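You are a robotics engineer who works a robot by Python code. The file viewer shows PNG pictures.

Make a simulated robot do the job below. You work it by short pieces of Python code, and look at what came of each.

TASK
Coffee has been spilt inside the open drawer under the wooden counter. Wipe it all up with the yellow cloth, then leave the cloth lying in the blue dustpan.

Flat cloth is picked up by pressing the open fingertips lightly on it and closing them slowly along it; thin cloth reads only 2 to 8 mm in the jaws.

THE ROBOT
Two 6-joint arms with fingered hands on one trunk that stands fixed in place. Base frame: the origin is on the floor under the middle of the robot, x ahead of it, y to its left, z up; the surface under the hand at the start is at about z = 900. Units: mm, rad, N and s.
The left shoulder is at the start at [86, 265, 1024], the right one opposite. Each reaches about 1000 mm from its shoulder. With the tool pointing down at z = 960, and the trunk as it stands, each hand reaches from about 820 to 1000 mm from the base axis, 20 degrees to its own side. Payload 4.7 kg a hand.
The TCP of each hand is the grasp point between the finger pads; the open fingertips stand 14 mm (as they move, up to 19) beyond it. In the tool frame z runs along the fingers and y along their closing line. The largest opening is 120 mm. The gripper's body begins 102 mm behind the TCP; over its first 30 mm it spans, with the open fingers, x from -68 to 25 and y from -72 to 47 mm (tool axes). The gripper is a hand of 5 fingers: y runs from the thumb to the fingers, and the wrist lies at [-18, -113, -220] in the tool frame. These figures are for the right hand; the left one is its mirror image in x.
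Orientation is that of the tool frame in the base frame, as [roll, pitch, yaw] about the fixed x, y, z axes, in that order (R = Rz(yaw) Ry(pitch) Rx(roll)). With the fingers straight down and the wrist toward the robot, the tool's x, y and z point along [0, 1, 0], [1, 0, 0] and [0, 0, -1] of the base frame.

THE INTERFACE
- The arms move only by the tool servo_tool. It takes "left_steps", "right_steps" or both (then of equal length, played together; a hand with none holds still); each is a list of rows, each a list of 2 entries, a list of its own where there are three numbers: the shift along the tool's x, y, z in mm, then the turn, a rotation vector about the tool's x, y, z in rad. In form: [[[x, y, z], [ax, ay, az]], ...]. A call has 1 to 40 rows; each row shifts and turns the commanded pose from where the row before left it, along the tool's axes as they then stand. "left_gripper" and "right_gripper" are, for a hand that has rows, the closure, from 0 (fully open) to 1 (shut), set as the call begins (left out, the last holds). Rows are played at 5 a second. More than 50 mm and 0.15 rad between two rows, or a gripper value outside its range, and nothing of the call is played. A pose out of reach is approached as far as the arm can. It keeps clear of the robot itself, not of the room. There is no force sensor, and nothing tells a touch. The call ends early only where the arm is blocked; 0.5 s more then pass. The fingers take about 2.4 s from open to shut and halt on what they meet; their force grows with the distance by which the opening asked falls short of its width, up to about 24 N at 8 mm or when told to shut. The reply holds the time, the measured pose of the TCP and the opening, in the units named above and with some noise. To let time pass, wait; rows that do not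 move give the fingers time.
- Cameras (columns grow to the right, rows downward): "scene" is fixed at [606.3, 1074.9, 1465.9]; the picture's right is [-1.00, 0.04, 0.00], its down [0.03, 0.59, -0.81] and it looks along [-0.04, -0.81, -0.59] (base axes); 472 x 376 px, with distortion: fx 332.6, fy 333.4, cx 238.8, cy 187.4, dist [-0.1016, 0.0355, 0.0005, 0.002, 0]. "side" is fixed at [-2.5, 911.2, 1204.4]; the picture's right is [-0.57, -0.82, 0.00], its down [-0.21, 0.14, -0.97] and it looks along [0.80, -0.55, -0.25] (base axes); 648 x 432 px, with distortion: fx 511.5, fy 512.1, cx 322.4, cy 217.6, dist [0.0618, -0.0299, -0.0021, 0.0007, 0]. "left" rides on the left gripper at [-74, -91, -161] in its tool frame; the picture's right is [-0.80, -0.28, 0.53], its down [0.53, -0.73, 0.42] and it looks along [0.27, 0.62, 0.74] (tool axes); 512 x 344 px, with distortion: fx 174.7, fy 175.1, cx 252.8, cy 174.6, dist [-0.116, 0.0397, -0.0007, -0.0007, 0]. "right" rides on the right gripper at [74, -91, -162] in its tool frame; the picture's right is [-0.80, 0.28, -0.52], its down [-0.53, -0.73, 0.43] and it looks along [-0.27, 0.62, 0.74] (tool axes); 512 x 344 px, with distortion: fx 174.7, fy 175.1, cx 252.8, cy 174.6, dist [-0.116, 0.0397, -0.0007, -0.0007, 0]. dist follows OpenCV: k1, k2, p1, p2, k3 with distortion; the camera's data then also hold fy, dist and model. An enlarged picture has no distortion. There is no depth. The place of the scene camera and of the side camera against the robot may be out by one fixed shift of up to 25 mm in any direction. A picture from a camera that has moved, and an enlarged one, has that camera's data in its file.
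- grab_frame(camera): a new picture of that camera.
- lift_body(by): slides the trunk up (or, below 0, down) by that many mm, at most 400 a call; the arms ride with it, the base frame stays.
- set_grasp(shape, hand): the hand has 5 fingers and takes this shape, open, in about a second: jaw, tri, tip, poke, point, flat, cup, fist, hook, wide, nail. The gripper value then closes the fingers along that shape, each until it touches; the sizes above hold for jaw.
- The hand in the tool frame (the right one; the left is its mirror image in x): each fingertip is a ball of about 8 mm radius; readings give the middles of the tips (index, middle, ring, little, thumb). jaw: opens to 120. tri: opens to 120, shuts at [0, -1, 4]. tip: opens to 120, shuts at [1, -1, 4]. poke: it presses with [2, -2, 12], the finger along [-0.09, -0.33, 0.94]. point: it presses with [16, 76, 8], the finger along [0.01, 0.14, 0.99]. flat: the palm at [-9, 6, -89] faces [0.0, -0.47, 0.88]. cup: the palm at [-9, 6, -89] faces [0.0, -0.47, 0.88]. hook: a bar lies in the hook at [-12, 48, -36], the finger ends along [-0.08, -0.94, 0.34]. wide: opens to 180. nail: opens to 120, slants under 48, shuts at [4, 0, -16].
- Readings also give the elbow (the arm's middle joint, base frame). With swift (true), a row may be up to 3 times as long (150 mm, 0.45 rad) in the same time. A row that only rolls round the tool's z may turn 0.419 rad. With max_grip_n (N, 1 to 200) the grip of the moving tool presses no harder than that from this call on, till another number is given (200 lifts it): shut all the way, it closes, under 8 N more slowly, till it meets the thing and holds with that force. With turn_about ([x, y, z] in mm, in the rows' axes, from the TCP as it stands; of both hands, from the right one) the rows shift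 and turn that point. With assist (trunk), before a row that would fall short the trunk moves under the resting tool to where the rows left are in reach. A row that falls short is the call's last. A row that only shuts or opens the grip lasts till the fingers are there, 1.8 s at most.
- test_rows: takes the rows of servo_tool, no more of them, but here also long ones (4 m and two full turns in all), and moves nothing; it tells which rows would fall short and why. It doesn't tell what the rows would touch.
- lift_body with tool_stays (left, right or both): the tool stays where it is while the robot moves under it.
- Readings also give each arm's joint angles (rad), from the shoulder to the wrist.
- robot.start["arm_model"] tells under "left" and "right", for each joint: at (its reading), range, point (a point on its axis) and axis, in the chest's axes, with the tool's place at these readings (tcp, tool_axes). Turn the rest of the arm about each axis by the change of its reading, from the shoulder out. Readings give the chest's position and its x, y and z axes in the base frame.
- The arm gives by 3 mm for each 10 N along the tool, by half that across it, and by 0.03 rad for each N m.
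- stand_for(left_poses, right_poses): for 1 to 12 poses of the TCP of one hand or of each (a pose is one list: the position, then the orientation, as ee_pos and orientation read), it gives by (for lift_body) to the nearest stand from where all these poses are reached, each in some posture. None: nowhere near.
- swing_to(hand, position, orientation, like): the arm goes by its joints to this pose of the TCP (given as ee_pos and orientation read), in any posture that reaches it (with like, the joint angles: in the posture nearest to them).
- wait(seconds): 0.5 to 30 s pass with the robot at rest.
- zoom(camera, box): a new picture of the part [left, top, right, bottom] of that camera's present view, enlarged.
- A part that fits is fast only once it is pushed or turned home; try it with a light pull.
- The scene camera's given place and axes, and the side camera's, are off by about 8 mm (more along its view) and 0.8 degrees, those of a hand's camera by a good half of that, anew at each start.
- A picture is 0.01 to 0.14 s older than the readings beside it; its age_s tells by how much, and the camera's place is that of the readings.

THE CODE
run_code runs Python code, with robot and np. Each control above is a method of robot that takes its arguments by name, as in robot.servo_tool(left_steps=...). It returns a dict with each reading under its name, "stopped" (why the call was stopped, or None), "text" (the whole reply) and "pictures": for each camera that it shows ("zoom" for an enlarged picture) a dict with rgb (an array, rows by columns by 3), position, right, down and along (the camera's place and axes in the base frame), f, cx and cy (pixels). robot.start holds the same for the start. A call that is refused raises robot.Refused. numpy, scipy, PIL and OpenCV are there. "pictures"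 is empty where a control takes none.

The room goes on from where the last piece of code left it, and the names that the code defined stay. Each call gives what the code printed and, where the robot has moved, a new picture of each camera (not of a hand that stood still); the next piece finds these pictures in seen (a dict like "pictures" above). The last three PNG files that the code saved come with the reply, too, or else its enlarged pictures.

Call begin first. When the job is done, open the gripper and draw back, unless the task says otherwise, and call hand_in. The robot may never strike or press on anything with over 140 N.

Request:
begin()

```text
The code runs in /workdir/runs/start0.
time_s: 0.0
left_ee_pos: [391.7, 540.7, 1225.6]
left_orientation: [-3.139, 0.002, 1.57]
left_opening: 119.4
left_shape: jaw
left_fingertips: [[-7.5, 67.7, 3.9], [12.7, 67.9, 4.5], [33.1, 69.5, -0.5], [50.5, 66.8, -22.1], [0.4, -68.7, 2.7]]
left_joint angles: [0.792, 2.096, 0.0, 1.717, 2.046, -1.623, 0.344]
left_elbow: [41.7, 634.2, 1233.3]
right_ee_pos: [698.6, 132.3, 1225.9]
right_orientation: [-3.141, 0.002, 1.57]
right_opening: 119.7
right_shape: jaw
right_fingertips: [[6.7, 67.7, 3.9], [-12.3, 67.9, 4.5], [-33.7, 69.0, -0.3], [-52.0, 66.9, -22.5], [0.0, -68.9, 3.2]]
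right_joint angles: [2.04, -0.038, 0.0, 0.695, 0.176, -1.991, 0.593]
right_elbow: [433.4, -56.7, 1210.0]
trunk travel left (down, up): [-494.0, 446.0]
chest position: [2.9, 1.9, 1017.3]
chest axes: [[1.0, 0.0004, -0.0033], [-0.0004, 1.0, -0.003], [0.0033, 0.003, 1.0]]
at 0 s; pictures: scene, right, left, side
```

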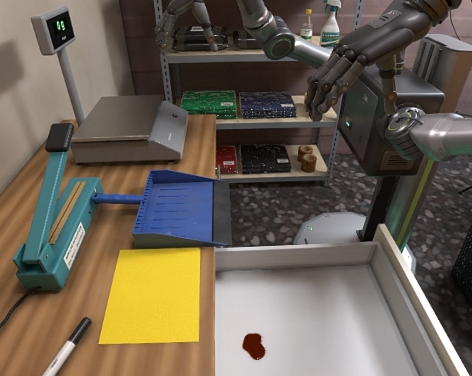

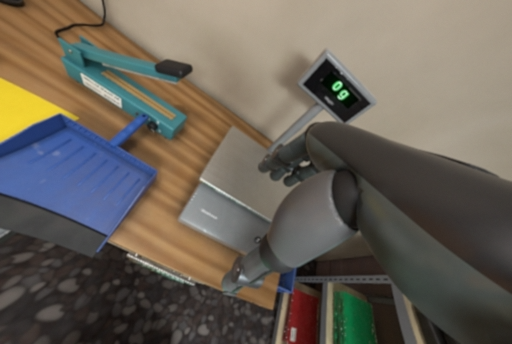

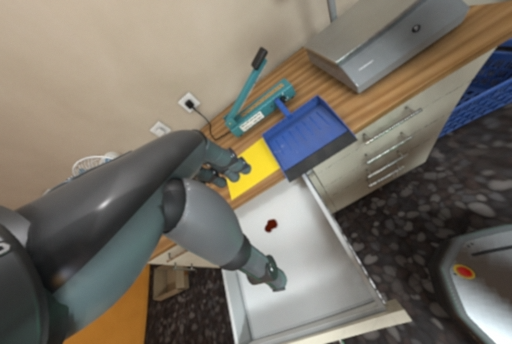

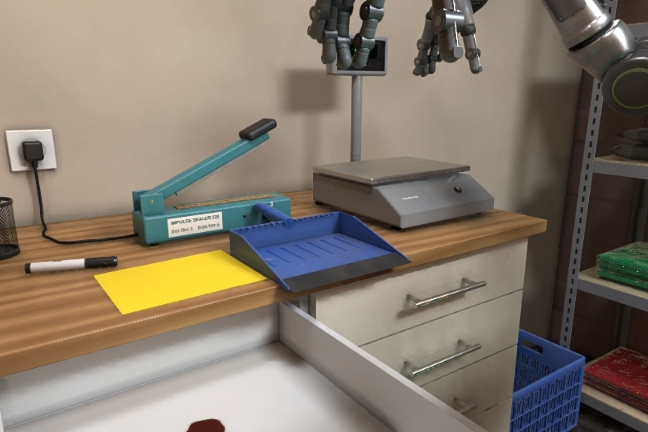

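```python
import json
print({k:(v if k not in('pictures','text') else None) for k,v in robot.start.items()})
for k,p in robot.start['pictures'].items():
    print(k,{a:(b if a!='rgb' else b.shape) for a,b in p.items()})
z=robot.zoom(camera='scene',box=[60,150,420,376])
z2=robot.zoom(camera='side',box=[60,180,460,432])
z3=robot.zoom(camera='left',box=[180,80,420,344])
for q in (z,z2,z3):
    print({a:(b if a!='rgb' else b.shape) for a,b in q['pictures']['zoom'].items()})
```

```text
{'stopped': None, 'text': None, 'time_s': 0.0, 'left_ee_pos': [391.7, 540.7, 1225.6], 'left_orientation': [-3.139, 0.002, 1.57], 'left_opening': 119.4, 'left_shape': 'jaw', 'left_fingertips': [[-7.5, 67.7, 3.9], [12.7, 67.9, 4.5], [33.1, 69.5, -0.5], [50.5, 66.8, -22.1], [0.4, -68.7, 2.7]], 'left_joint angles': [0.792, 2.096, 0.0, 1.717, 2.046, -1.623, 0.344], 'left_elbow': [41.7, 634.2, 1233.3], 'right_ee_pos': [698.6, 132.3, 1225.9], 'right_orientation': [-3.141, 0.002, 1.57], 'right_opening': 119.7, 'right_shape': 'jaw', 'right_fingertips': [[6.7, 67.7, 3.9], [-12.3, 67.9, 4.5], [-33.7, 69.0, -0.3], [-52.0, 66.9, -22.5], [0.0, -68.9, 3.2]], 'right_joint angles': [2.04, -0.038, 0.0, 0.695, 0.176, -1.991, 0.593], 'right_elbow': [433.4, -56.7, 1210.0], 'trunk travel left (down, up)': [-494.0, 446.0], 'chest position': [2.9, 1.9, 1017.3], 'chest axes': [[1.0, 0.0004, -0.0033], [-0.0004, 1.0, -0.003], [0.0033, 0.003, 1.0]], 'pictures': None, 'arm_model': {'left': {'at': [0.79168, 2.09614, 0.0, 1.71758, 2.04518, -1.62281, 0.34348], 'range': [[-1.15192, 2.96706], [-0.40143, 2.56563], [0.0, 0.0], [0.03491, 2.51327], [-2.86234, 2.86234], [-2.00713, 2.00713], [-3.00197, 3.00197]], 'point': [[66.6, 188.2, 1.1], [82.5, 261.8, 7.7], [61.9, 374.9, 64.1], [36.6, 632.1, 217.8], [109.5, 624.0, 298.7], [268.4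, 548.8, 433.9], [301.7, 549.0, 390.2]], 'axis': [[0.001, -0.9544, -0.2984], [0.7004, -0.2123, 0.6814], [0.0, 0.0, 0.0], [0.6955, 0.4177, -0.5847], [-0.7164, 0.3392, -0.6098], [-0.2675, -0.9406, -0.2089], [-0.6063, -0.0042, 0.7952]], 'slides': [False, False, False, False, False, False, False], 'tcp': [383.0, 532.1, 214.2], 'tool_axes': [[-0.0003, 1.0, 0.005], [1.0, 0.0003, 0.0057], [0.0057, 0.005, -1.0]]}, 'right': {'at': [2.04064, -0.03875, 0.0, 0.69377, 0.17558, -1.9909, 0.59411], 'range': [[-1.15192, 2.96706], [-0.40143, 2.56563], [0.0, 0.0], [0.03491, 2.51327], [-2.86234, 2.86234], [-2.00713, 2.00713], [-3.00197, 3.00197]], 'point': [[66.6, -194.3, 0.0], [86.4, -260.4, 30.8], [194.0, -203.7, 71.0], [430.3, -62.9, 192.4], [496.0, -7.3, 259.7], [574.5, 105.2, 433.9], [607.9, 105.4, 390.1]], 'axis': [[-0.001, -0.9562, 0.2926], [0.4556, -0.2609, -0.8511], [0.0, 0.0, 0.0], [0.2949, -0.8578, 0.4209], [0.3543, 0.5073, 0.7856], [0.4454, -0.8302, 0.3352], [0.6062, 0.0042, -0.7953]], 'slides': [False, False, False, False, False, False, False], 'tcp': [689.2, 124.1, 214.3], 'tool_axes': [[-0.0003, 1.0, 0.0051], [1.0, 0.0002, 0.0055], [0.0055, 0.0051, -1.0]]}}}
scene {'position': array([ 606.3, 1074.9, 1465.9]), 'right': array([-0.999,  0.044,  0.   ]), 'down': array([ 0.026 ,  0.5913, -0.806 ]), 'along': array([-0.0354, -0.8052, -0.5919]), 'f': 332.6, 'cx': 238.8, 'cy': 187.4, 'fy': 333.4, 'dist': array([-0.1016,  0.0355,  0.0005,  0.002 ,  0.    ]), 'model': 'radial', 'age_s': 0.032, 'rgb': (376, 472, 3)}
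right {'position': array([ 606.7,  205.7, 1388.4]), 'right': array([ 0.2796, -0.8039,  0.525 ]), 'down': array([-0.733 , -0.5319, -0.424 ]), 'along': array([ 0.6201, -0.2663, -0.738 ]), 'f': 174.7, 'cx': 252.8, 'cy': 174.6, 'fy': 175.1, 'dist': array([-0.116 ,  0.0397, -0.0007, -0.0007,  0.    ]), 'model': 'radial', 'age_s': 0.024, 'rgb': (344, 512, 3)}
left {'position': array([ 301.8,  465.1, 1388.4]), 'right': array([-0.2803, -0.804 , -0.5244]), 'down': array([-0.7339,  0.5316, -0.4228]), 'along': array([ 0.6188,  0.2663, -0.7391]), 'f': 174.7, 'cx': 252.8, 'cy': 174.6, 'fy': 175.1, 'dist': array([-0.116 ,  0.0397, -0.0007, -0.0007,  0.    ]), 'model': 'radial', 'age_s': 0.046, 'rgb': (344, 512, 3)}
side {'position': array([  -2.5,  911.2, 1204.4]), 'right': array([-0.5697, -0.8219,  0.    ]), 'down': array([-0.2059,  0.1428, -0.9681]), 'along': array([ 0.7956, -0.5515, -0.2506]), 'f': 511.5, 'cx': 322.4, 'cy': 217.6, 'fy': 512.1, 'dist': array([ 0.0618, -0.0299, -0.0021,  0.0007,  0.    ]), 'model': 'radial', 'age_s': 0.042, 'rgb': (432, 648, 3)}
{'position': array([ 606.3, 1074.9, 1465.9]), 'right': array([-0.999,  0.044,  0.   ]), 'down': array([ 0.026 ,  0.5913, -0.806 ]), 'along': array([-0.0354, -0.8052, -0.5919]), 'f': 413.2, 'cx': 235.5, 'cy': 120.1, 'age_s': 0.032, 'rgb': (376, 472, 3)}
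{'position': array([  -2.5,  911.2, 1204.4]), 'right': array([-0.5697, -0.8219,  0.    ]), 'down': array([-0.2059,  0.1428, -0.9681]), 'along': array([ 0.7956, -0.5515, -0.2506]), 'f': 837.4, 'cx': 423.8, 'cy': 82.0, 'age_s': 0.042, 'rgb': (436, 648, 3)}
{'position': array([ 301.8,  465.1, 1388.4]), 'right': array([-0.2803, -0.804 , -0.5244]), 'down': array([-0.7339,  0.5316, -0.4228]), 'along': array([ 0.6188,  0.2663, -0.7391]), 'f': 209.7, 'cx': 193.7, 'cy': 123.5, 'age_s': 0.046, 'rgb': (346, 512, 3)}
at 0 s; pictures: 002_zoom.png, 003_zoom.png, 004_zoom.png
```

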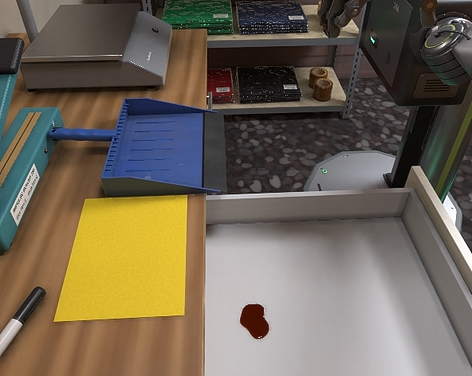

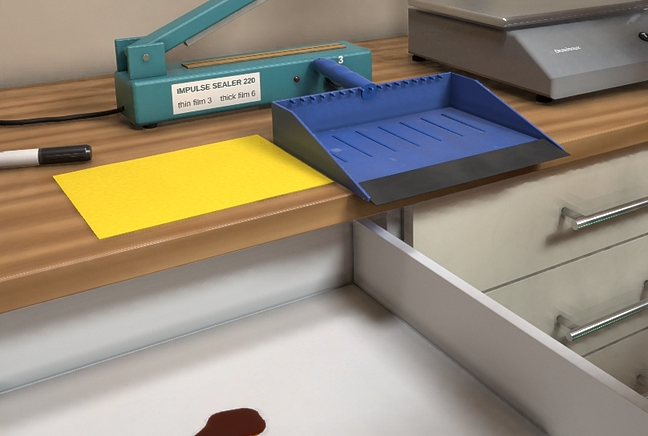

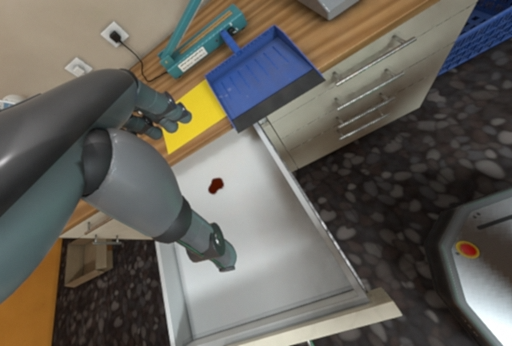

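```python
import cv2
from scipy.spatial.transform import Rotation as Rot
from PIL import Image
def Rcam(p): return np.array([p['right'],p['down'],p['along']],float)
def Kmat(p): return np.array([[p['f'],0,p['cx']],[0,p.get('fy',p['f']),p['cy']],[0,0,1]],float)
def ray(p,u,v):
    d=p.get('dist')
    if d is not None:
        xy=cv2.undistortPointsIter(np.array([[[u,v]]],float),Kmat(p),np.array(d,float),None,None,(cv2.TERM_CRITERIA_COUNT,50,0))[0,0]
    else: xy=[(u-p['cx'])/p['f'],(v-p['cy'])/p.get('fy',p['f'])]
    r=Rcam(p).T@np.array([xy[0],xy[1],1.]); return np.array(p['position'],float),r/np.linalg.norm(r)
def onz(p,u,v,z):
    o,r=ray(p,u,v); return o+r*(z-o[2])/r[2]
def tri(*obs):
    A=np.zeros((3,3));b=np.zeros(3);rs=[]
    for p,u,v in obs:
        o,r=ray(p,u,v);M=np.eye(3)-np.outer(r,r);A+=M;b+=M@o;rs.append((o,M))
    X=np.linalg.solve(A,b)
    return X.round(1),[round(float(np.linalg.norm(M@(X-o))),1) for o,M in rs]
def proj(p,X):
    X=np.atleast_2d(np.array(X,float));c=(X-np.array(p['position']))@Rcam(p).T
    d=p.get('dist'); d=np.zeros(5) if d is None else np.array(d,float)
    return cv2.projectPoints(c,np.zeros(3),np.zeros(3),Kmat(p),d)[0][:,0]
A=z['pictures']['zoom'];B=z2['pictures']['zoom'];C=z3['pictures']['zoom']
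print('cloth far-x,+y',tri((A,54,321),(B,53,176)))
print('cloth near-x,+y',tri((A,184.5,315.5),(B,99,238),(C,169,153)),tri((A,184.5,315.5),(B,99,238)))
print('cloth far-x,-y',tri((A,85,199),(B,257,134),(C,205,81)),tri((A,85,199),(B,257,134)))
print('spot',tri((A,255,321),(B,230,428),(C,216,185)))
print('pan lip +y',tri((A,226,193),(B,374,205),(C,239,132)))
print('pan lip -y',tri((A,224,112),(B,570,155),(C,325,80)))
print('pan back top +y',tri((A,102,178),(B,273,101),(C,207,75)))
print('pan back top -y',tri((A,124,99),(B,450,72),(C,274,26)))
print('drawer front corner',tri((A,405,217),(C,367,301)))
for q in [(85,199),(188,195),(184.5,315.5),(54,321),(205,195),(205,370),(207,29)]: print(q,onz(A,*q,900).round())
for name in ['scene','left','side']:
    Image.fromarray(robot.start['pictures'][name]['rgb']).resize((robot.start['pictures'][name]['rgb'].shape[1]*2,robot.start['pictures'][name]['rgb'].shape[0]*2),Image.LANCZOS).save(name+'.png')
```

```text
cloth far-x,+y (array([842.3, 770.1, 908.1]), [0.3, 0.3])
cloth near-x,+y (array([668.3, 763.6, 901. ]), [4.5, 9.1, 8.9]) (array([663.5, 771.3, 910.7]), [0.5, 0.5])
cloth far-x,-y (array([850.5, 547.9, 904.7]), [6.6, 4.2, 10.0]) (array([855.4, 547.3, 908. ]), [1.6, 1.6])
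spot (array([559.6, 703. , 762. ]), [4.3, 8.1, 8.1])
pan lip +y (array([602.6, 536.2, 901.8]), [2.3, 9.3, 8.0])
pan lip -y (array([598.4, 296.5, 909.3]), [6.9, 8.1, 5.0])
pan back top +y (array([820.5, 533.1, 945.8]), [1.2, 10.6, 10.7])
pan back top -y (array([819. , 294. , 950.4]), [7.2, 6.3, 9.8])
drawer front corner (array([206.2, 486. , 756.3]), [1.2, 1.2])
(85, 199) [859. 537. 900.]
(188, 195) [671. 536. 900.]
(184.5, 315.5) [665. 766. 900.]
(54, 321) [846. 766. 900.]
(205, 195) [639. 537. 900.]
(205, 370) [635. 839. 900.]
(207, 29) [ 644. -207.  900.]
at 0 s; pictures: scene.png, left.png, side.png
```

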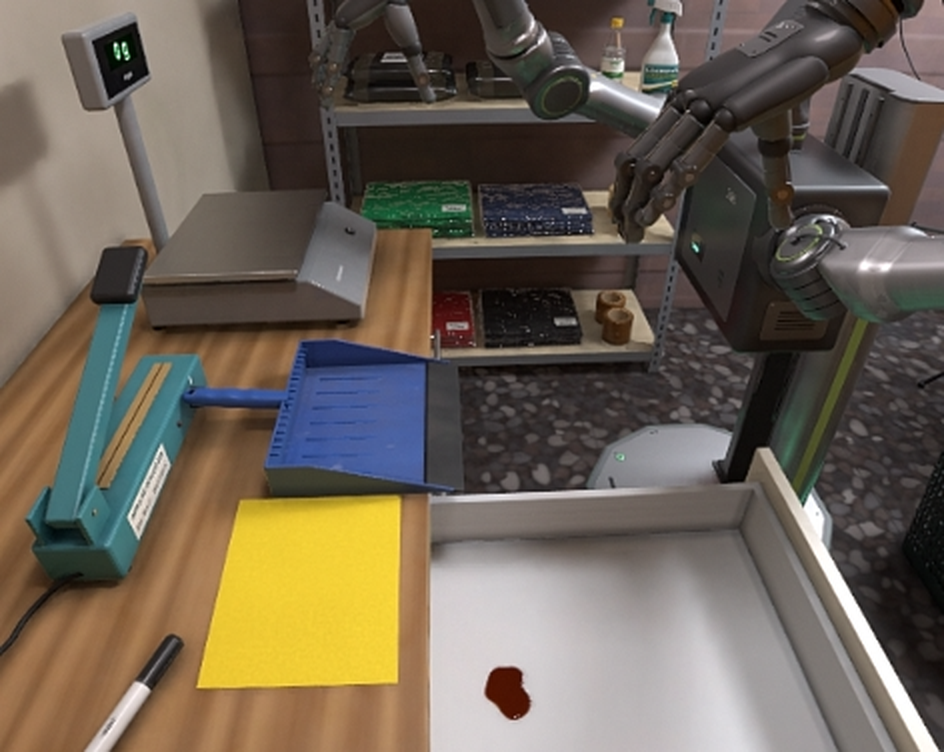

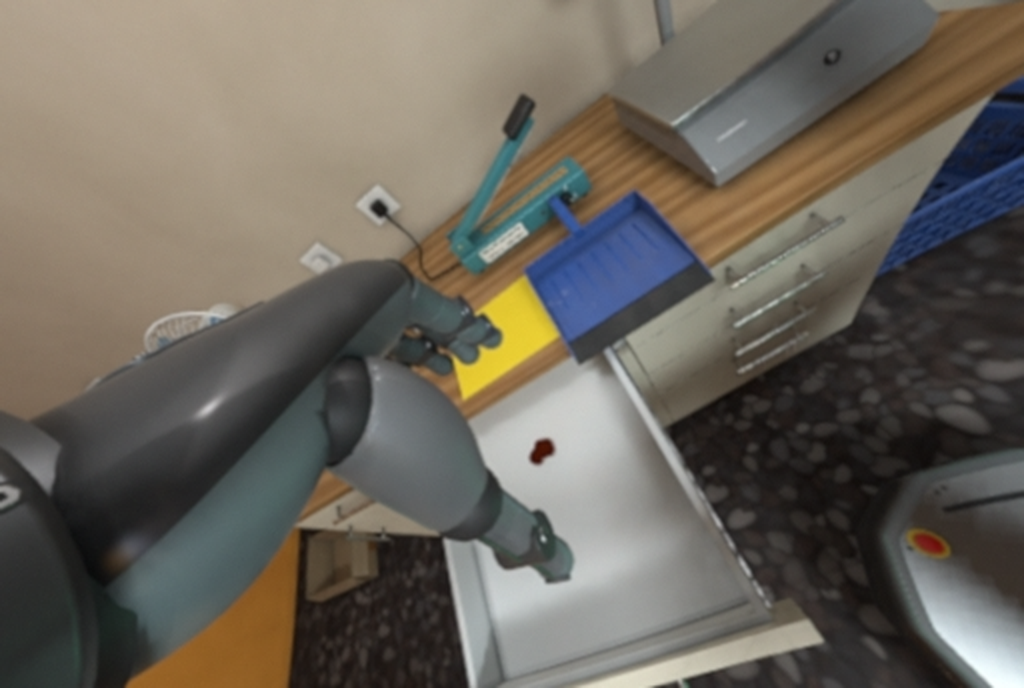

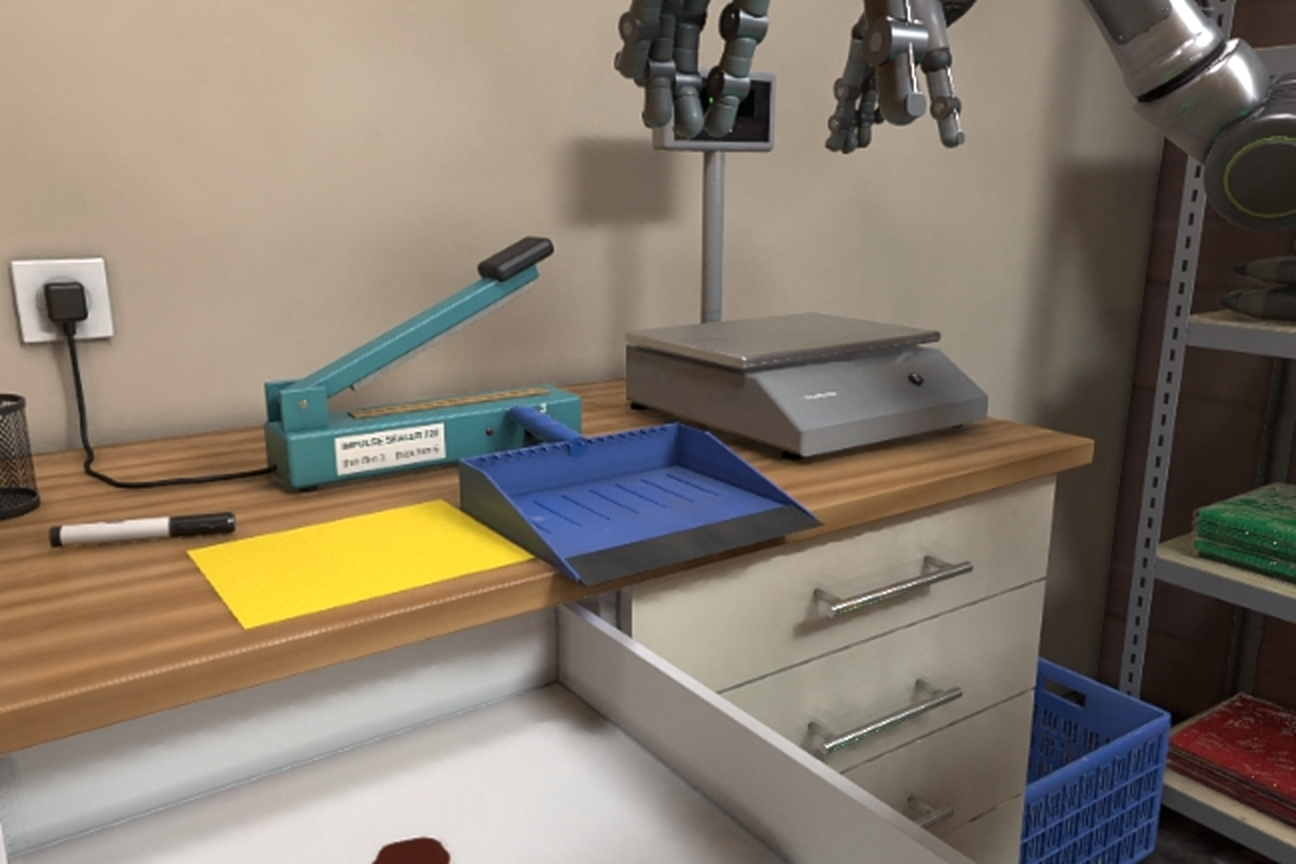

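```python
def Rm(o): return Rot.from_euler('xyz',o).as_matrix()
def Rdown(yaw_deg=90,tilt=0):
    # tilt: about tool x
    return Rm([np.pi,0,np.radians(yaw_deg)])@Rot.from_rotvec([np.radians(tilt),0,0]).as_matrix()
st={'p':np.array(robot.start['left_ee_pos']),'R':Rm(robot.start['left_orientation']),'last':robot.start}
def mkrows(p0,R0,way,step=30,rstep=0.1):
    rows=[];p=np.array(p0,float);R=R0.copy()
    for w in way:
        p1=np.array(w[0],float);R1=w[1] if len(w)>1 and w[1] is not None else R
        s=w[2] if len(w)>2 else step
        rv=Rot.from_matrix(R.T@R1).as_rotvec()
        n=max(1,int(np.ceil(max(np.linalg.norm(p1-p)/s,np.linalg.norm(rv)/rstep)-1e-9)))
        d=(p1-p)/n
        for i in range(n):
            rows.append([(R.T@d).tolist(),(rv/n).tolist()])
            R=R@Rot.from_rotvec(rv/n).as_matrix()
        p=p1
    return rows,p,R
def show(r):
    print('t',r['time_s'],'stop',r['stopped'],'pos',r['left_ee_pos'],'ori',r['left_orientation'],'open',r['left_opening'],'cmd',st['p'].round(1))
def go(way,step=30,rstep=0.1,grip=None,**kw):
    rows,p,R=mkrows(st['p'],st['R'],way,step,rstep)
    for i in range(0,len(rows),40):
        a=dict(left_steps=rows[i:i+40],**kw)
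        if grip is not None:a['left_gripper']=grip
        r=robot.servo_tool(**a);st['last']=r
        if r['stopped']:
            st['p']=np.array(r['left_ee_pos']);st['R']=Rm(r['left_orientation']);show(r);print(r['text']);return r
    st['p']=p;st['R']=R;show(r);return r
def test(way,step=50,rstep=0.15):
    rows,p,R=mkrows(st['p'],st['R'],way,step,rstep)
    r=robot.test_rows(left_steps=rows);print(r['text']);return r
R0=Rdown(90)
test([((700,655,1100),R0),((758,655,905),R0),((758,655,1080),R0),((550,700,1080),R0),((550,700,770),R0)])
for y in (90,105,120):
    o=[np.pi,0,np.radians(y)]
    print(y,robot.stand_for(left_poses=[[758,655,905]+o,[758,655,1080]+o,[550,700,1080]+o,[550,760,770]+o,[550,640,770]+o,[730,415,930]+o])['text'])
```

```text
left hand would fall short: row 6, 7, 8, 10, 11, 12, 13, 15, 16, 17, 20, 21, 22, 23, 24, 25, 26, 27, 28, 29 (row 6: joint 2, 4 at its end (1 is at the shoulder); short by 9.0 mm and 0.0 rad; another posture of the arm reaches the last pose; with assist the robot looks for a place from which the rows are in reach)
left fingertips at the last pose, as now bent (base frame): [[617.0, 691.0, 768.0], [617.0, 711.0, 767.0], [618.0, 731.0, 772.0], [616.0, 749.0, 794.0], [480.0, 698.0, 768.0]]
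90 by: 100.0
105 by: 100.0
120 by: 100.0
at 0 s; pictures: scene, side
```

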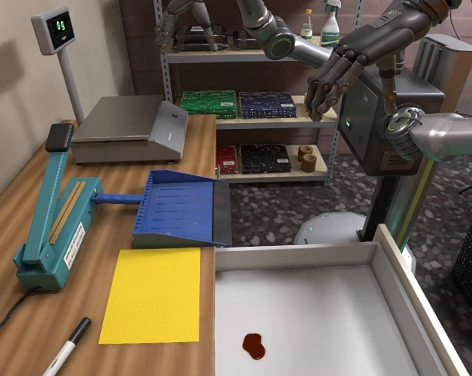

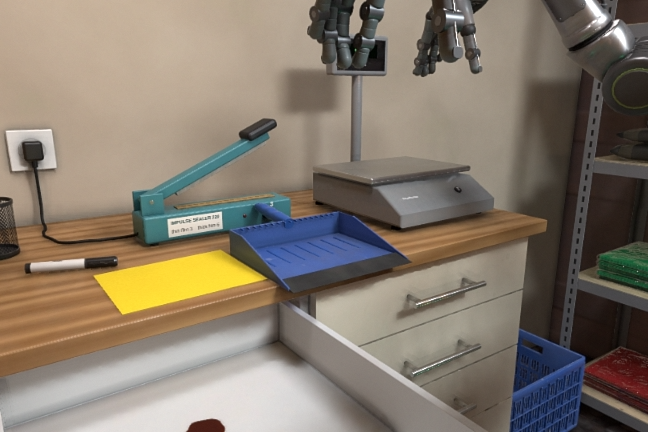

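```python
from scipy.optimize import least_squares
M=robot.start['arm_model']['left']
at=np.array(M['at']);rng_=np.array(M['range']);P=np.array(M['point']);AX=np.array(M['axis'])
idx=[0,1,3,4,5,6]
Cax=np.array(robot.start['chest axes']).T;C0=np.array(robot.start['chest position'])
def fk(q,lift=0):
    R=np.eye(3);t=np.zeros(3);pts=[]
    for i in range(7):
        pts.append(R@P[i]+t)
        if i==2: continue
        Ri=Rot.from_rotvec(AX[i]/np.linalg.norm(AX[i])*(q[i]-at[i])).as_matrix()
        t=R@(P[i]-Ri@P[i])+t;R=R@Ri
    c=C0+[0,0,lift]
    return Cax@(R@np.array(M['tcp'])+t)+c, Cax@R@np.array(M['tool_axes']).T, np.array(pts)@Cax.T+c
print(fk(at))
def ik(p,R,lift,q0,lim=True):
    def f(x):
        q=np.zeros(7);q[idx]=x;pp,RR,_=fk(q,lift)
        return np.r_[(pp-p),200*Rot.from_matrix(RR@R.T).as_rotvec()]
    x0=np.clip(np.array(q0)[idx],rng_[idx,0]+1e-3,rng_[idx,1]-1e-3)
    s=least_squares(f,x0,bounds=(rng_[idx,0],rng_[idx,1]),max_nfev=60)
    q=np.zeros(7);q[idx]=s.x
    return q,np.linalg.norm(s.fun)
def allik(p,R,lift,n=14):
    out=[];g=np.random.default_rng(0)
    for k in range(n):
        q0=at if k==0 else g.uniform(rng_[:,0],rng_[:,1])
        q,e=ik(np.array(p,float),R,lift,q0)
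        if e<1 and not any(np.abs(q-o).max()<0.05 for o in out): out.append(q)
    return out
np.set_printoptions(suppress=True,precision=2,linewidth=160)
for lift in (0,100,200,300):
  for p in ([758,655,905],[758,655,1080],[550,700,1080],[550,700,770],[730,415,930]):
    for q in allik(p,R0,lift,10):
        print(lift,p,q,'elb',fk(q,lift)[2][3].round())
```

```text
(array([ 386.39402,  534.7958 , 1228.6398 ]), array([[-6.83500000e-04,  1.00001869e+00,  2.39800000e-03],
       [ 1.00001488e+00,  7.17100000e-04,  2.00228000e-03],
       [ 2.00099000e-03,  2.39910000e-03, -1.00003381e+00]]), array([[  69.42835,  190.12994, 1017.61562],
       [  85.32069,  263.7561 , 1023.94235],
       [  64.86157,  377.01706, 1080.07103],
       [  39.9659 ,  634.66804, 1233.08292],
       [ 113.13611,  626.8399 , 1313.76665],
       [ 272.51235,  552.10906, 1448.66788],
       [ 305.66806,  552.19128, 1404.85739]]))
0 [758, 655, 905] [ 0.99  1.02  0.    0.97  0.9  -1.52 -0.22] elb [374. 576. 968.]
0 [758, 655, 905] [ 0.99  1.02  0.    0.97 -2.24  1.52  2.92] elb [374. 576. 968.]
0 [758, 655, 1080] [ 1.46  1.02  0.    0.6   0.68 -1.67 -0.39] elb [ 413.  531. 1117.]
0 [758, 655, 1080] [ 1.46  1.02  0.    0.6  -2.46  1.67  2.76] elb [ 413.  531. 1117.]
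0 [550, 700, 1080] [ 0.79  1.58  0.    1.32  1.49 -1.67 -0.04] elb [ 196.  673. 1083.]
0 [550, 700, 1080] [-0.23  2.27  0.    1.26 -0.61  0.95  2.76] elb [ 133.  596. 1281.]
0 [550, 700, 770] [ 0.05  1.48  0.    1.57  1.47 -0.97  0.02] elb [110. 690. 979.]
0 [730, 415, 930] [ 0.96  0.77  0.    1.63  0.73 -1.89  0.29] elb [418. 504. 899.]
0 [730, 415, 930] [ 0.96  0.77  0.    1.63 -2.41  1.89 -2.85] elb [418. 504. 899.]
100 [758, 655, 905] [ 0.83  0.97  0.    1.01  0.92 -1.38 -0.22] elb [ 353.  577. 1009.]
100 [758, 655, 905] [ 0.83  0.97  0.    1.01 -2.22  1.38  2.92] elb [ 353.  577. 1009.]
100 [758, 655, 1080] [ 1.16  1.03  0.    0.87  0.85 -1.61 -0.26] elb [ 393.  564. 1121.]
100 [758, 655, 1080] [ 1.16  1.03  0.    0.87 -2.29  1.61  2.88] elb [ 393.  564. 1121.]
100 [550, 700, 1080] [ 0.33  1.71  0.    1.47  1.69 -1.25 -0.01] elb [ 130.  684. 1191.]
100 [550, 700, 1080] [-0.25  2.14  0.    1.43 -0.81  0.77  2.87] elb [ 123.  629. 1336.]
100 [550, 700, 770] [ 0.04  1.27  0.    1.52  1.3  -0.95 -0.05] elb [112. 673. 993.]
100 [730, 415, 930] [ 0.78  0.71  0.    1.67  0.66 -1.76  0.27] elb [384. 501. 930.]
100 [730, 415, 930] [ 0.78  0.71  0.    1.67 -2.49  1.76 -2.87] elb [384. 501. 930.]
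200 [758, 655, 905] [ 0.72  0.9   0.    0.95  0.91 -1.22 -0.28] elb [ 342.  566. 1061.]
200 [758, 655, 905] [ 0.72  0.9   0.    0.95 -2.23  1.22  2.86] elb [ 342.  566. 1061.]
200 [758, 655, 1080] [ 0.94  1.01  0.    0.99  0.91 -1.48 -0.22] elb [ 368.  578. 1152.]
200 [758, 655, 1080] [ 0.94  1.01  0.    0.99 -2.23  1.48  2.92] elb [ 368.  577. 1152.]
200 [550, 700, 1080] [ 0.1   1.67  0.    1.55  1.67 -1.02  0.01] elb [ 112.  689. 1265.]
200 [550, 700, 1080] [-0.53  2.17  0.    1.52 -0.62  0.49  2.71] elb [ 149.  627. 1430.]
200 [550, 700, 770] [ 0.05  1.08  0.    1.38  1.19 -0.9  -0.19] elb [ 119.  641. 1018.]
200 [550, 700, 770] [ 0.05  1.08  0.    1.38 -1.95  0.9   2.95] elb [ 119.  641. 1018.]
200 [730, 415, 930] [ 0.63  0.63  0.    1.65  0.57 -1.6   0.22] elb [349. 486. 970.]
200 [730, 415, 930] [ 0.63  0.63  0.    1.65 -2.58  1.6  -2.93] elb [349. 486. 970.]
300 [758, 655, 905] [ 0.68  0.81  0.    0.79  0.91 -1.04 -0.4 ] elb [ 344.  543. 1127.]
300 [758, 655, 905] [ 0.68  0.81  0.    0.79 -2.23  1.04  2.74] elb [ 344.  543. 1127.]
300 [758, 655, 1080] [ 0.79  0.95  0.    1.    0.92 -1.34 -0.23] elb [ 350.  576. 1196.]
300 [758, 655, 1080] [ 0.79  0.95  0.    1.   -2.22  1.34  2.91] elb [ 350.  576. 1196.]
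300 [550, 700, 1080] [ 0.05  1.5   0.    1.57  1.48 -0.97  0.02] elb [ 110.  691. 1287.]
300 [550, 700, 770] [ 0.1   0.91  0.    1.16  1.16 -0.81 -0.41] elb [ 139.  601. 1060.]
300 [550, 700, 770] [ 0.1   0.91  0.    1.16 -1.98  0.81  2.74] elb [ 139.  601. 1060.]
300 [730, 415, 930] [ 0.52  0.54  0.    1.55  0.48 -1.42  0.14] elb [ 316.  463. 1023.]
300 [730, 415, 930] [ 0.52  0.54  0.    1.55 -2.66  1.42 -3.  ] elb [ 316.  463. 1023.]
at 0 s; pictures: none, as the robot has not moved
```

```python
r=robot.lift_body(by=150);print(r['text'])
st['p']=np.array(r['left_ee_pos']);st['R']=Rm(r['left_orientation'])
test([((560,620,1250),R0),((700,655,1100),R0),((758,655,905),R0),((758,655,1080),R0),((550,700,1080),R0),((550,700,770),R0)])
```

```text
time_s: 2.5
left_ee_pos: [391.1, 539.1, 1375.1]
left_orientation: [-3.139, 0.002, 1.57]
left_opening: 119.4
left_shape: jaw
left_fingertips: [[-7.5, 67.7, 3.9], [12.7, 67.9, 4.5], [33.1, 69.5, -0.5], [50.5, 66.8, -22.1], [0.4, -68.7, 2.7]]
left_joint angles: [0.789, 2.1, 0.0, 1.717, 2.049, -1.62, 0.344]
left_elbow: [40.9, 633.7, 1383.7]
right_ee_pos: [696.5, 132.7, 1375.6]
right_orientation: [-3.141, 0.002, 1.57]
right_opening: 119.5
right_shape: jaw
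right_fingertips: [[6.7, 67.7, 3.9], [-12.3, 67.9, 4.5], [-33.7, 69.0, -0.3], [-52.0, 66.9, -22.5], [0.0, -68.9, 3.2]]
right_joint angles: [2.039, -0.038, 0.0, 0.7, 0.175, -1.997, 0.593]
right_elbow: [434.7, -62.1, 1357.6]
trunk travel left (down, up): [-644.0, 296.0]
chest position: [4.2, 3.4, 1166.9]
chest axes: [[1.0, 0.0, -0.0034], [0.0, 1.0, -0.0031], [0.0034, 0.0031, 1.0]]
left hand would fall short: row 8, 9, 10, 11, 12, 13, 14, 15, 19, 23, 24, 25, 26, 27, 28, 29, 30, 31 (row 8: joint 4 at its end (1 is at the shoulder); short by 31.0 mm and 0.0 rad; another posture of the arm reaches the last pose; with assist the robot looks for a place from which the rows are in reach)
left fingertips at the last pose, as now bent (base frame): [[618.0, 693.0, 768.0], [618.0, 713.0, 767.0], [619.0, 733.0, 772.0], [617.0, 751.0, 794.0], [481.0, 700.0, 769.0]]
at 2 s; pictures: scene, right, left, side
```

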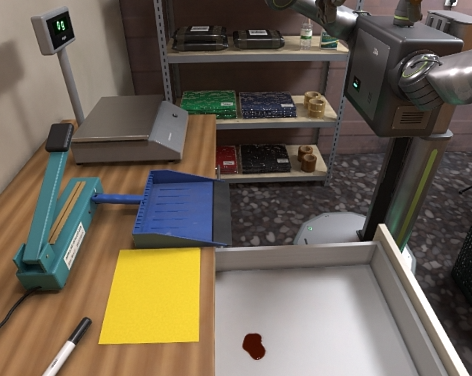

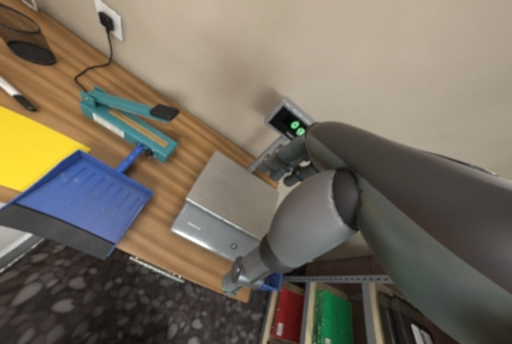

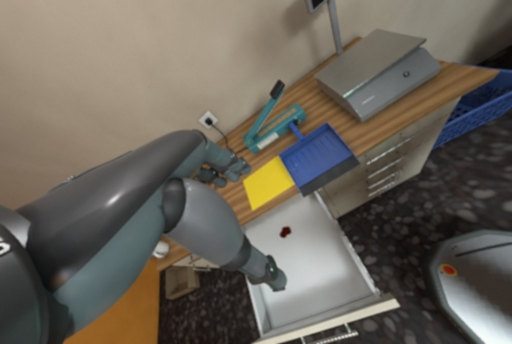

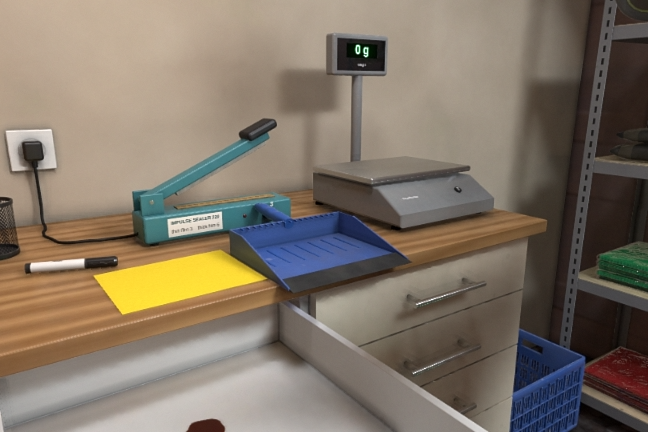

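```python
qn=np.array(r['left_joint angles'])
tp=np.array([560,640,1130.])
sol=allik(tp,R0,150,10)
for q in sol: print(q,fk(q,150)[2][3].round())
qt,e=ik(tp,R0,150,[0.5,1.4,0,1.4,1.4,-1.4,0]);print(qt,e)
for s in np.linspace(0,1,6): print(fk(qn+s*(qt-qn),150)[0].round())
r=robot.swing_to(hand='left',position=tp.tolist(),orientation=[np.pi,0,np.pi/2],like=qt.tolist());print(r['text'])
st['p']=tp.copy();st['R']=R0.copy()
test([((758,655,1080),R0),((758,655,905),R0),((758,655,1080),R0),((550,700,1080),R0),((550,700,770),R0),((550,700,1080),R0),((720,420,1080),R0),((720,420,930),R0)])
```

```text
[ 0.42  1.65  0.    1.63  1.58 -1.33  0.19] [ 146.  685. 1223.]
[ 0.42  1.65  0.    1.63 -1.56  1.33 -2.96] [ 146.  685. 1223.]
[ 0.42  1.65  0.    1.63  1.58 -1.33  0.19] 6.124896349836422e-13
[ 386.  534. 1379.]
[ 432.  557. 1342.]
[ 474.  579. 1298.]
[ 510.  601. 1248.]
[ 539.  621. 1191.]
[ 560.  640. 1130.]
time_s: 5.5
left_ee_pos: [561.4, 640.7, 1130.2]
left_orientation: [-3.137, 0.002, 1.57]
left_opening: 119.6
left_shape: jaw
left_fingertips: [[-7.5, 67.7, 3.9], [12.7, 67.9, 4.5], [33.1, 69.5, -0.5], [50.5, 66.8, -22.1], [0.4, -68.7, 2.7]]
left_joint angles: [0.396, 1.679, 0.0, 1.651, 1.604, -1.304, 0.201]
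left_elbow: [138.6, 682.6, 1232.3]
right_ee_pos: [697.9, 130.5, 1375.3]
right_orientation: [-3.141, 0.002, 1.57]
right_opening: 119.5
right_shape: jaw
right_fingertips: [[6.7, 67.7, 3.9], [-12.3, 67.9, 4.5], [-33.7, 69.0, -0.3], [-52.0, 66.9, -22.5], [0.0, -68.9, 3.2]]
right_joint angles: [2.042, -0.037, 0.0, 0.696, 0.176, -1.995, 0.593]
right_elbow: [430.6, -57.9, 1360.7]
trunk travel left (down, up): [-644.0, 296.0]
chest position: [4.6, 3.6, 1166.6]
chest axes: [[1.0, 0.0, -0.0037], [0.0, 1.0, -0.0033], [0.0037, 0.0033, 1.0]]
Traceback (most recent call last):
  File "code6", line 9, in <module>
    test([((758,655,1080),R0),((758,655,905),R0),((758,655,1080),R0),((550,700,1080),R0),((550,700,770),R0),((550,700,1080),R0),((720,420,1080),R0),((720,420,930),R0)])
    ~~~~^^^^^^^^^^^^^^^^^^^^^^^^^^^^^^^^^^^^^^^^^^^^^^^^^^^^^^^^^^^^^^^^^^^^^^^^^^^^^^^^^^^^^^^^^^^^^^^^^^^^^^^^^^^^^^^^^^^^^^^^^^^^^^^^^^^^^^^^^^^^^^^^^^^^^^^^^^^^^^^^
  File "code3", line 32, in test
    r=robot.test_rows(left_steps=rows);print(r['text']);return r
Refused: the rows must be a list of 1 to 40 entries
at 6 s; pictures: scene, left, side
```

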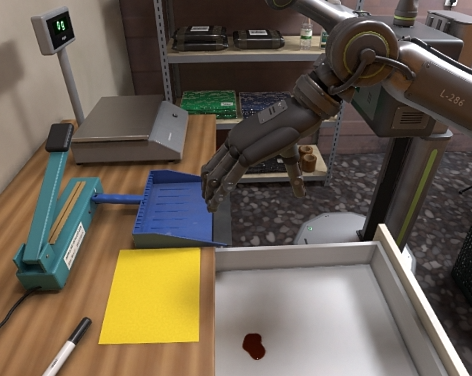

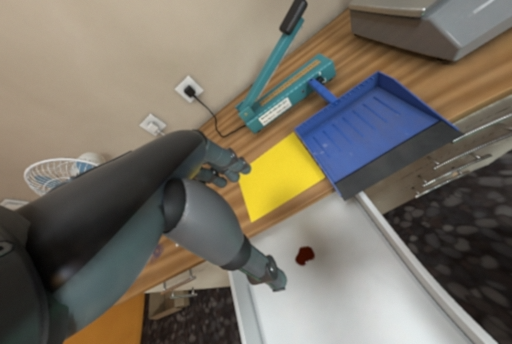

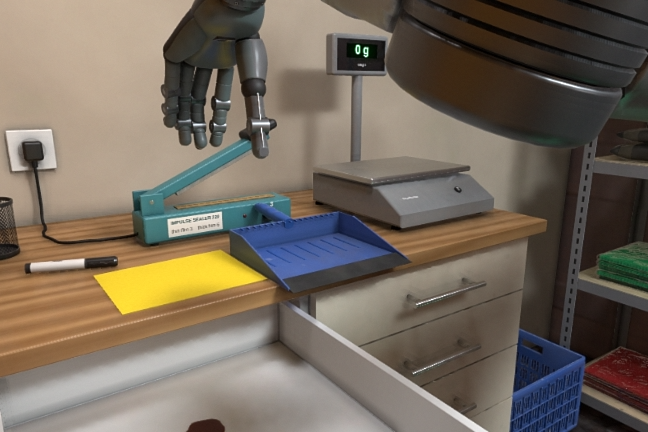

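```python
test([((758,655,1080),R0),((758,655,905),R0),((758,655,1080),R0),((550,700,1080),R0),((550,700,770),R0),((550,700,1080),R0),((720,420,1080),R0),((720,420,930),R0)],step=60)
views=[]
def snap():
    r=robot.wait(seconds=0.5)
    p=robot.grab_frame(camera='left')['pictures']['left']
    s=robot.grab_frame(camera='scene')['pictures']['scene']
    d=robot.grab_frame(camera='side')['pictures']['side']
    views.append(dict(left=p,scene=s,side=d,r=r));return views[-1]
snap()
for p,R in [((560,740,1030),R0),((720,740,1030),Rdown(100)),((480,680,960),R0),((520,600,1020),Rdown(110))]:
    go([(p,R)]);snap()
W=np.vstack([np.hstack([views[1]['left']['rgb'],views[2]['left']['rgb']]),np.hstack([views[3]['left']['rgb'],views[4]['left']['rgb']])])
Image.fromarray(W).resize((1536,1032),Image.LANCZOS).save('w.png')
```

```text
every row is in reach
left fingertips at the last pose, as now bent (base frame): [[788.0, 413.0, 926.0], [788.0, 433.0, 925.0], [789.0, 453.0, 930.0], [787.0, 471.0, 952.0], [651.0, 420.0, 927.0]]
t 7.6 stop None pos [559.6, 739.2, 1030.3] ori [-3.137, 0.006, 1.57] open 119.6 cmd [ 560.  740. 1030.]
t 9.8 stop None pos [720.0, 738.6, 1030.0] ori [-3.139, 0.004, 1.745] open 119.6 cmd [ 720.  740. 1030.]
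t 12.9 stop None pos [525.2, 689.6, 971.5] ori [-3.141, 0.001, 1.605] open 119.6 cmd [480. 680. 960.]
t 15.1 stop None pos [564.6, 610.6, 1032.8] ori [-3.14, -0.002, 1.952] open 119.6 cmd [ 520.  600. 1020.]
at 16 s; pictures: scene, left, side, w.png
```

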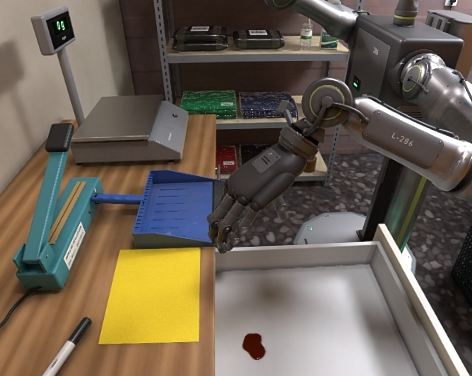

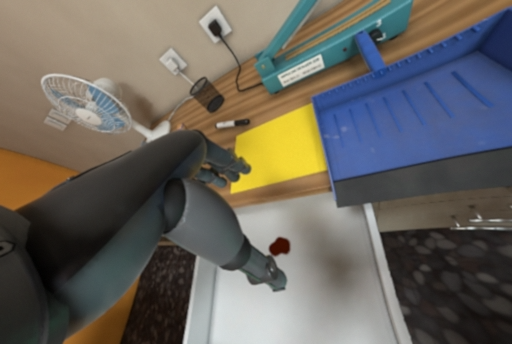

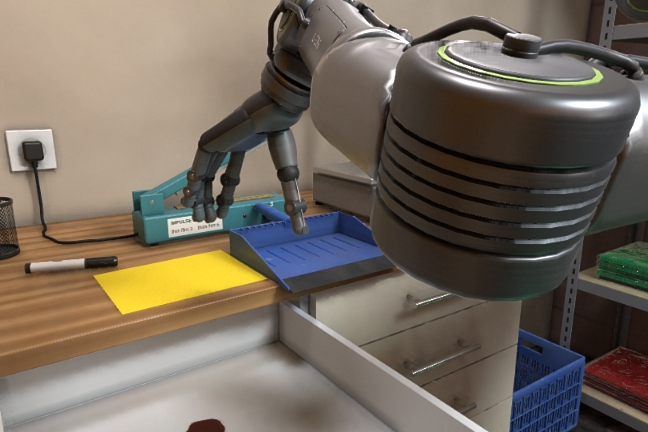

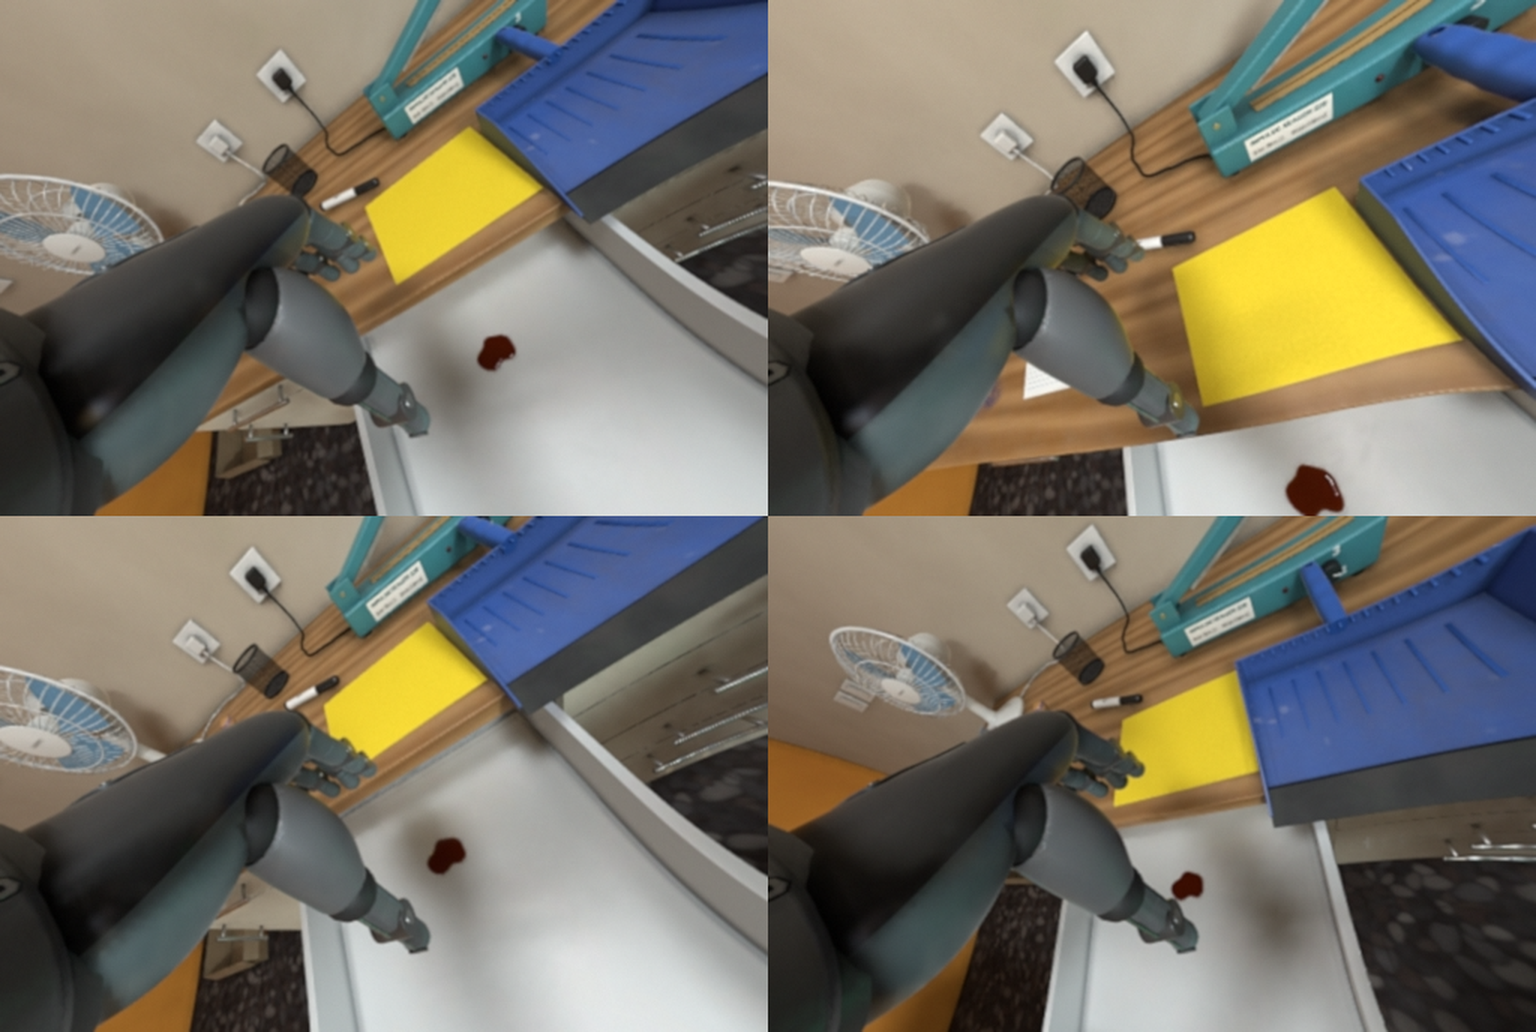

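```python
for v in views: print(v['r']['left_ee_pos'],v['r']['left_joint angles'],v['r']['chest position'],v['r']['left_elbow'])
def sync():
    r=robot.wait(seconds=0.5);st['p']=np.array(r['left_ee_pos']);st['R']=Rm(r['left_orientation']);st['last']=r;return r
def go(way,step=30,rstep=0.1,grip=None,tol=8,**kw):
    rows,p,R=mkrows(st['p'],st['R'],way,step,rstep)
    for i in range(0,len(rows),40):
        a=dict(left_steps=rows[i:i+40],**kw)
        if grip is not None:a['left_gripper']=grip
        r=robot.servo_tool(**a);st['last']=r
        extra=[l for l in r['text'].split('\n') if not l.startswith(('time_s','left_','right_','trunk travel','chest'))]
        if extra: print('EXTRA',extra)
        if r['stopped'] or any('short' in l for l in extra):
            st['p']=np.array(r['left_ee_pos']);st['R']=Rm(r['left_orientation']);show(r);print(r['text']);raise RuntimeError('short/stopped')
    st['p']=p;st['R']=R;show(r)
    if np.linalg.norm(np.array(r['left_ee_pos'])-p)>tol: print('MISMATCH',r['text']);raise RuntimeError('mismatch')
    return r
sync()
test([((720,740,1030),Rdown(100)),((480,680,960),R0)],step=30,rstep=0.1)
def spotmask(rgb):
    a=rgb.astype(int);return (a[...,0]>1.9*a[...,1]+8)&(a[...,0]>1.9*a[...,2]+8)&(a[...,0]<150)
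def spotc(p,guess=(560,703,760),rad=25):
    u,v=proj(p,guess)[0];g=p['rgb'].astype(float)[...,1];yy,xx=np.mgrid[:g.shape[0],:g.shape[1]]
    m=spotmask(p['rgb'])&((xx-u)**2+(yy-v)**2<rad**2)
    return xx[m].mean(),yy[m].mean(),m.sum()
def clothq(p):
    a=p['rgb'].astype(int);m=((a[...,0]>170)&(a[...,1]>150)&(a[...,2]<0.55*a[...,1])&(a[...,1]>0.78*a[...,0])).astype(np.uint8)
    cs,_=cv2.findContours(m,cv2.RETR_EXTERNAL,cv2.CHAIN_APPROX_NONE);c=max(cs,key=cv2.contourArea)
    return cv2.approxPolyDP(c,3,True)[:,0]
for v in views:
    print(np.round(spotc(v['left']),1),clothq(v['left']).tolist())
print(tri(*[(v['left'],*spotc(v['left'])[:2]) for v in views]))
print(clothq(views[0]['scene']),clothq(views[0]['side']),spotc(views[0]['scene']))
```

```text
[561.5, 640.9, 1130.1] [0.396, 1.681, 0.0, 1.649, 1.604, -1.304, 0.201] [5.0, 4.9, 1167.2] [138.6, 682.6, 1232.3]
[559.4, 739.5, 1029.8] [0.195, 1.611, 0.0, 1.417, 1.651, -1.121, -0.106] [4.7, 5.2, 1166.7] [127.1, 689.4, 1192.7]
[720.5, 739.6, 1027.8] [0.874, 1.129, 0.0, 0.96, 0.942, -1.436, -0.147] [5.5, 3.5, 1167.0] [326.5, 613.1, 1115.4]
[525.0, 689.9, 971.3] [-0.353, 1.92, 0.0, 1.681, 1.855, -0.548, 0.065] [2.3, 3.6, 1169.2] [100.6, 673.7, 1303.1]
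[565.0, 610.5, 1032.4] [0.309, 1.511, 0.0, 1.911, 1.159, -1.408, 0.798] [2.5, 3.4, 1169.2] [153.7, 687.0, 1161.2]
left hand would fall short: row 15, 16 (row 15: the arm can't take that pose from this posture; short by 18.0 mm and 0.017 rad; the last pose is in reach with the trunk moved by 100.0 mm; with assist the robot looks for a place from which the rows are in reach)
left fingertips at the last pose, as now bent (base frame): [[548.0, 674.0, 956.0], [548.0, 694.0, 955.0], [549.0, 714.0, 960.0], [547.0, 732.0, 982.0], [411.0, 680.0, 956.0]]
[304.2 255.2 178. ] [[293, 134], [251, 162], [248, 174], [240, 174], [250, 221], [323, 177]]
[329.7 234.  300. ] [[358, 124], [311, 86], [244, 140], [265, 188]]
[362.6 327.7 750. ] [[459, 225], [423, 186], [377, 125], [270, 179], [284, 238], [303, 265]]
[296.9 225.8 314. ] [[322, 108], [283, 72], [216, 125], [220, 146], [230, 147], [248, 161]]
[279.5 246.3 216. ] [[310, 105], [237, 137], [235, 151], [252, 169], [231, 183], [231, 193], [325, 168]]
(array([558.3, 698.4, 764.5]), [0.4, 1.5, 1.9, 1.0, 1.8])
[[199 249]
 [143 253]
 [121 250]
 [ 98 343]
 [198 341]] [[265 278]
 [220 250]
 [ 94 275]
 [122 314]] (np.float64(253.5392670157068), np.float64(345.44240837696333), np.int64(382))
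at 16 s; pictures: scene, side
```

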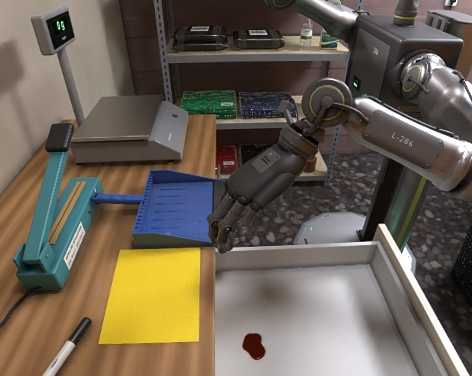

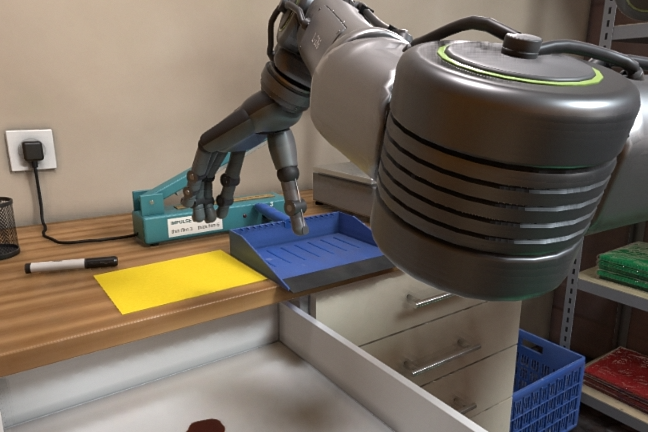

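```python
print('far,+y',tri((views[1]['left'],244,138.5),(views[2]['left'],269,179),(views[3]['left'],215.5,126),(views[4]['left'],236,136)))
print('near,+y',tri((views[0]['left'],250,222),(views[1]['left'],264.5,189.5),(views[2]['left'],289.5,270.5),(views[4]['left'],230.5,193.5)))
print('far,-y',tri((views[0]['left'],294,132.5),(views[1]['left'],313,84.5),(views[2]['left'],378,124),(views[3]['left'],285,70.5)))
print('near,-y',tri((views[1]['left'],360,125),(views[2]['left'],462,226),(views[3]['left'],324,109)))
print('pan lip +y',tri((views[0]['left'],345,199),(views[1]['left'],390.5,146),(views[3]['left'],349,130),(views[4]['left'],337,206.5)))
def jac(q,lift):
    p,R,_=fk(q,lift);J=[]
    for i in idx:
        d=np.array(q,float).copy();d[i]+=1e-4;p2,R2,_=fk(d,lift);J.append(np.r_[(p2-p),200*Rot.from_matrix(R2@R.T).as_rotvec()]/1e-4)
    return np.linalg.svd(np.array(J))[1][-1]
for lift in (150,250):
  for yaw in (90,105,120):
    s=''
    for p in ([758,655,905],[758,655,1080],[540,700,1060],[520,700,950],[520,760,775],[560,640,775],[480,700,775],[720,420,1050],[720,420,930]):
        q,e=ik(np.array(p,float),Rdown(yaw),lift,[0.5,1.3,0,1.4,1.2,-1.3,0]);s+=' %5.0f/%3.0f'%(jac(q,lift),e)
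    print(lift,yaw,s)
```

```text
far,+y (array([835.3, 758.7, 903.4]), [1.3, 0.9, 0.4, 1.3])
near,+y (array([663.5, 759.4, 902.5]), [2.2, 0.6, 0.7, 1.5])
far,-y (array([845.5, 539.8, 903.3]), [2.1, 1.0, 1.0, 1.5])
near,-y (array([667.8, 541.8, 904.4]), [1.8, 0.9, 1.3])
pan lip +y (array([600.8, 535.1, 904.3]), [3.2, 2.9, 2.2, 2.0])
150 90     74/  0    68/  0    15/  0    32/  0    63/  0    77/  0    55/  0   102/  0   108/  0
150 105     86/  0    78/  0     0/  1    28/  0    63/  0    85/  0    61/  0    97/  0   103/  0
150 120     95/  0    84/  0    22/  0    36/  0    73/  0    94/  0    77/  0    94/ 16    98/  0
250 90     66/  0    74/  0    46/  0    64/  0    58/  0    71/  0    57/  0   107/  0   110/  0
250 105     79/  0    85/  0    45/  0    67/  0    58/  0    80/  0    63/  0   102/  0   110/  0
250 120     89/  0    92/  0    49/  0    73/  0    68/  0    93/  0    77/  0    97/  0   108/  0
at 16 s; pictures: none, as the robot has not moved
```

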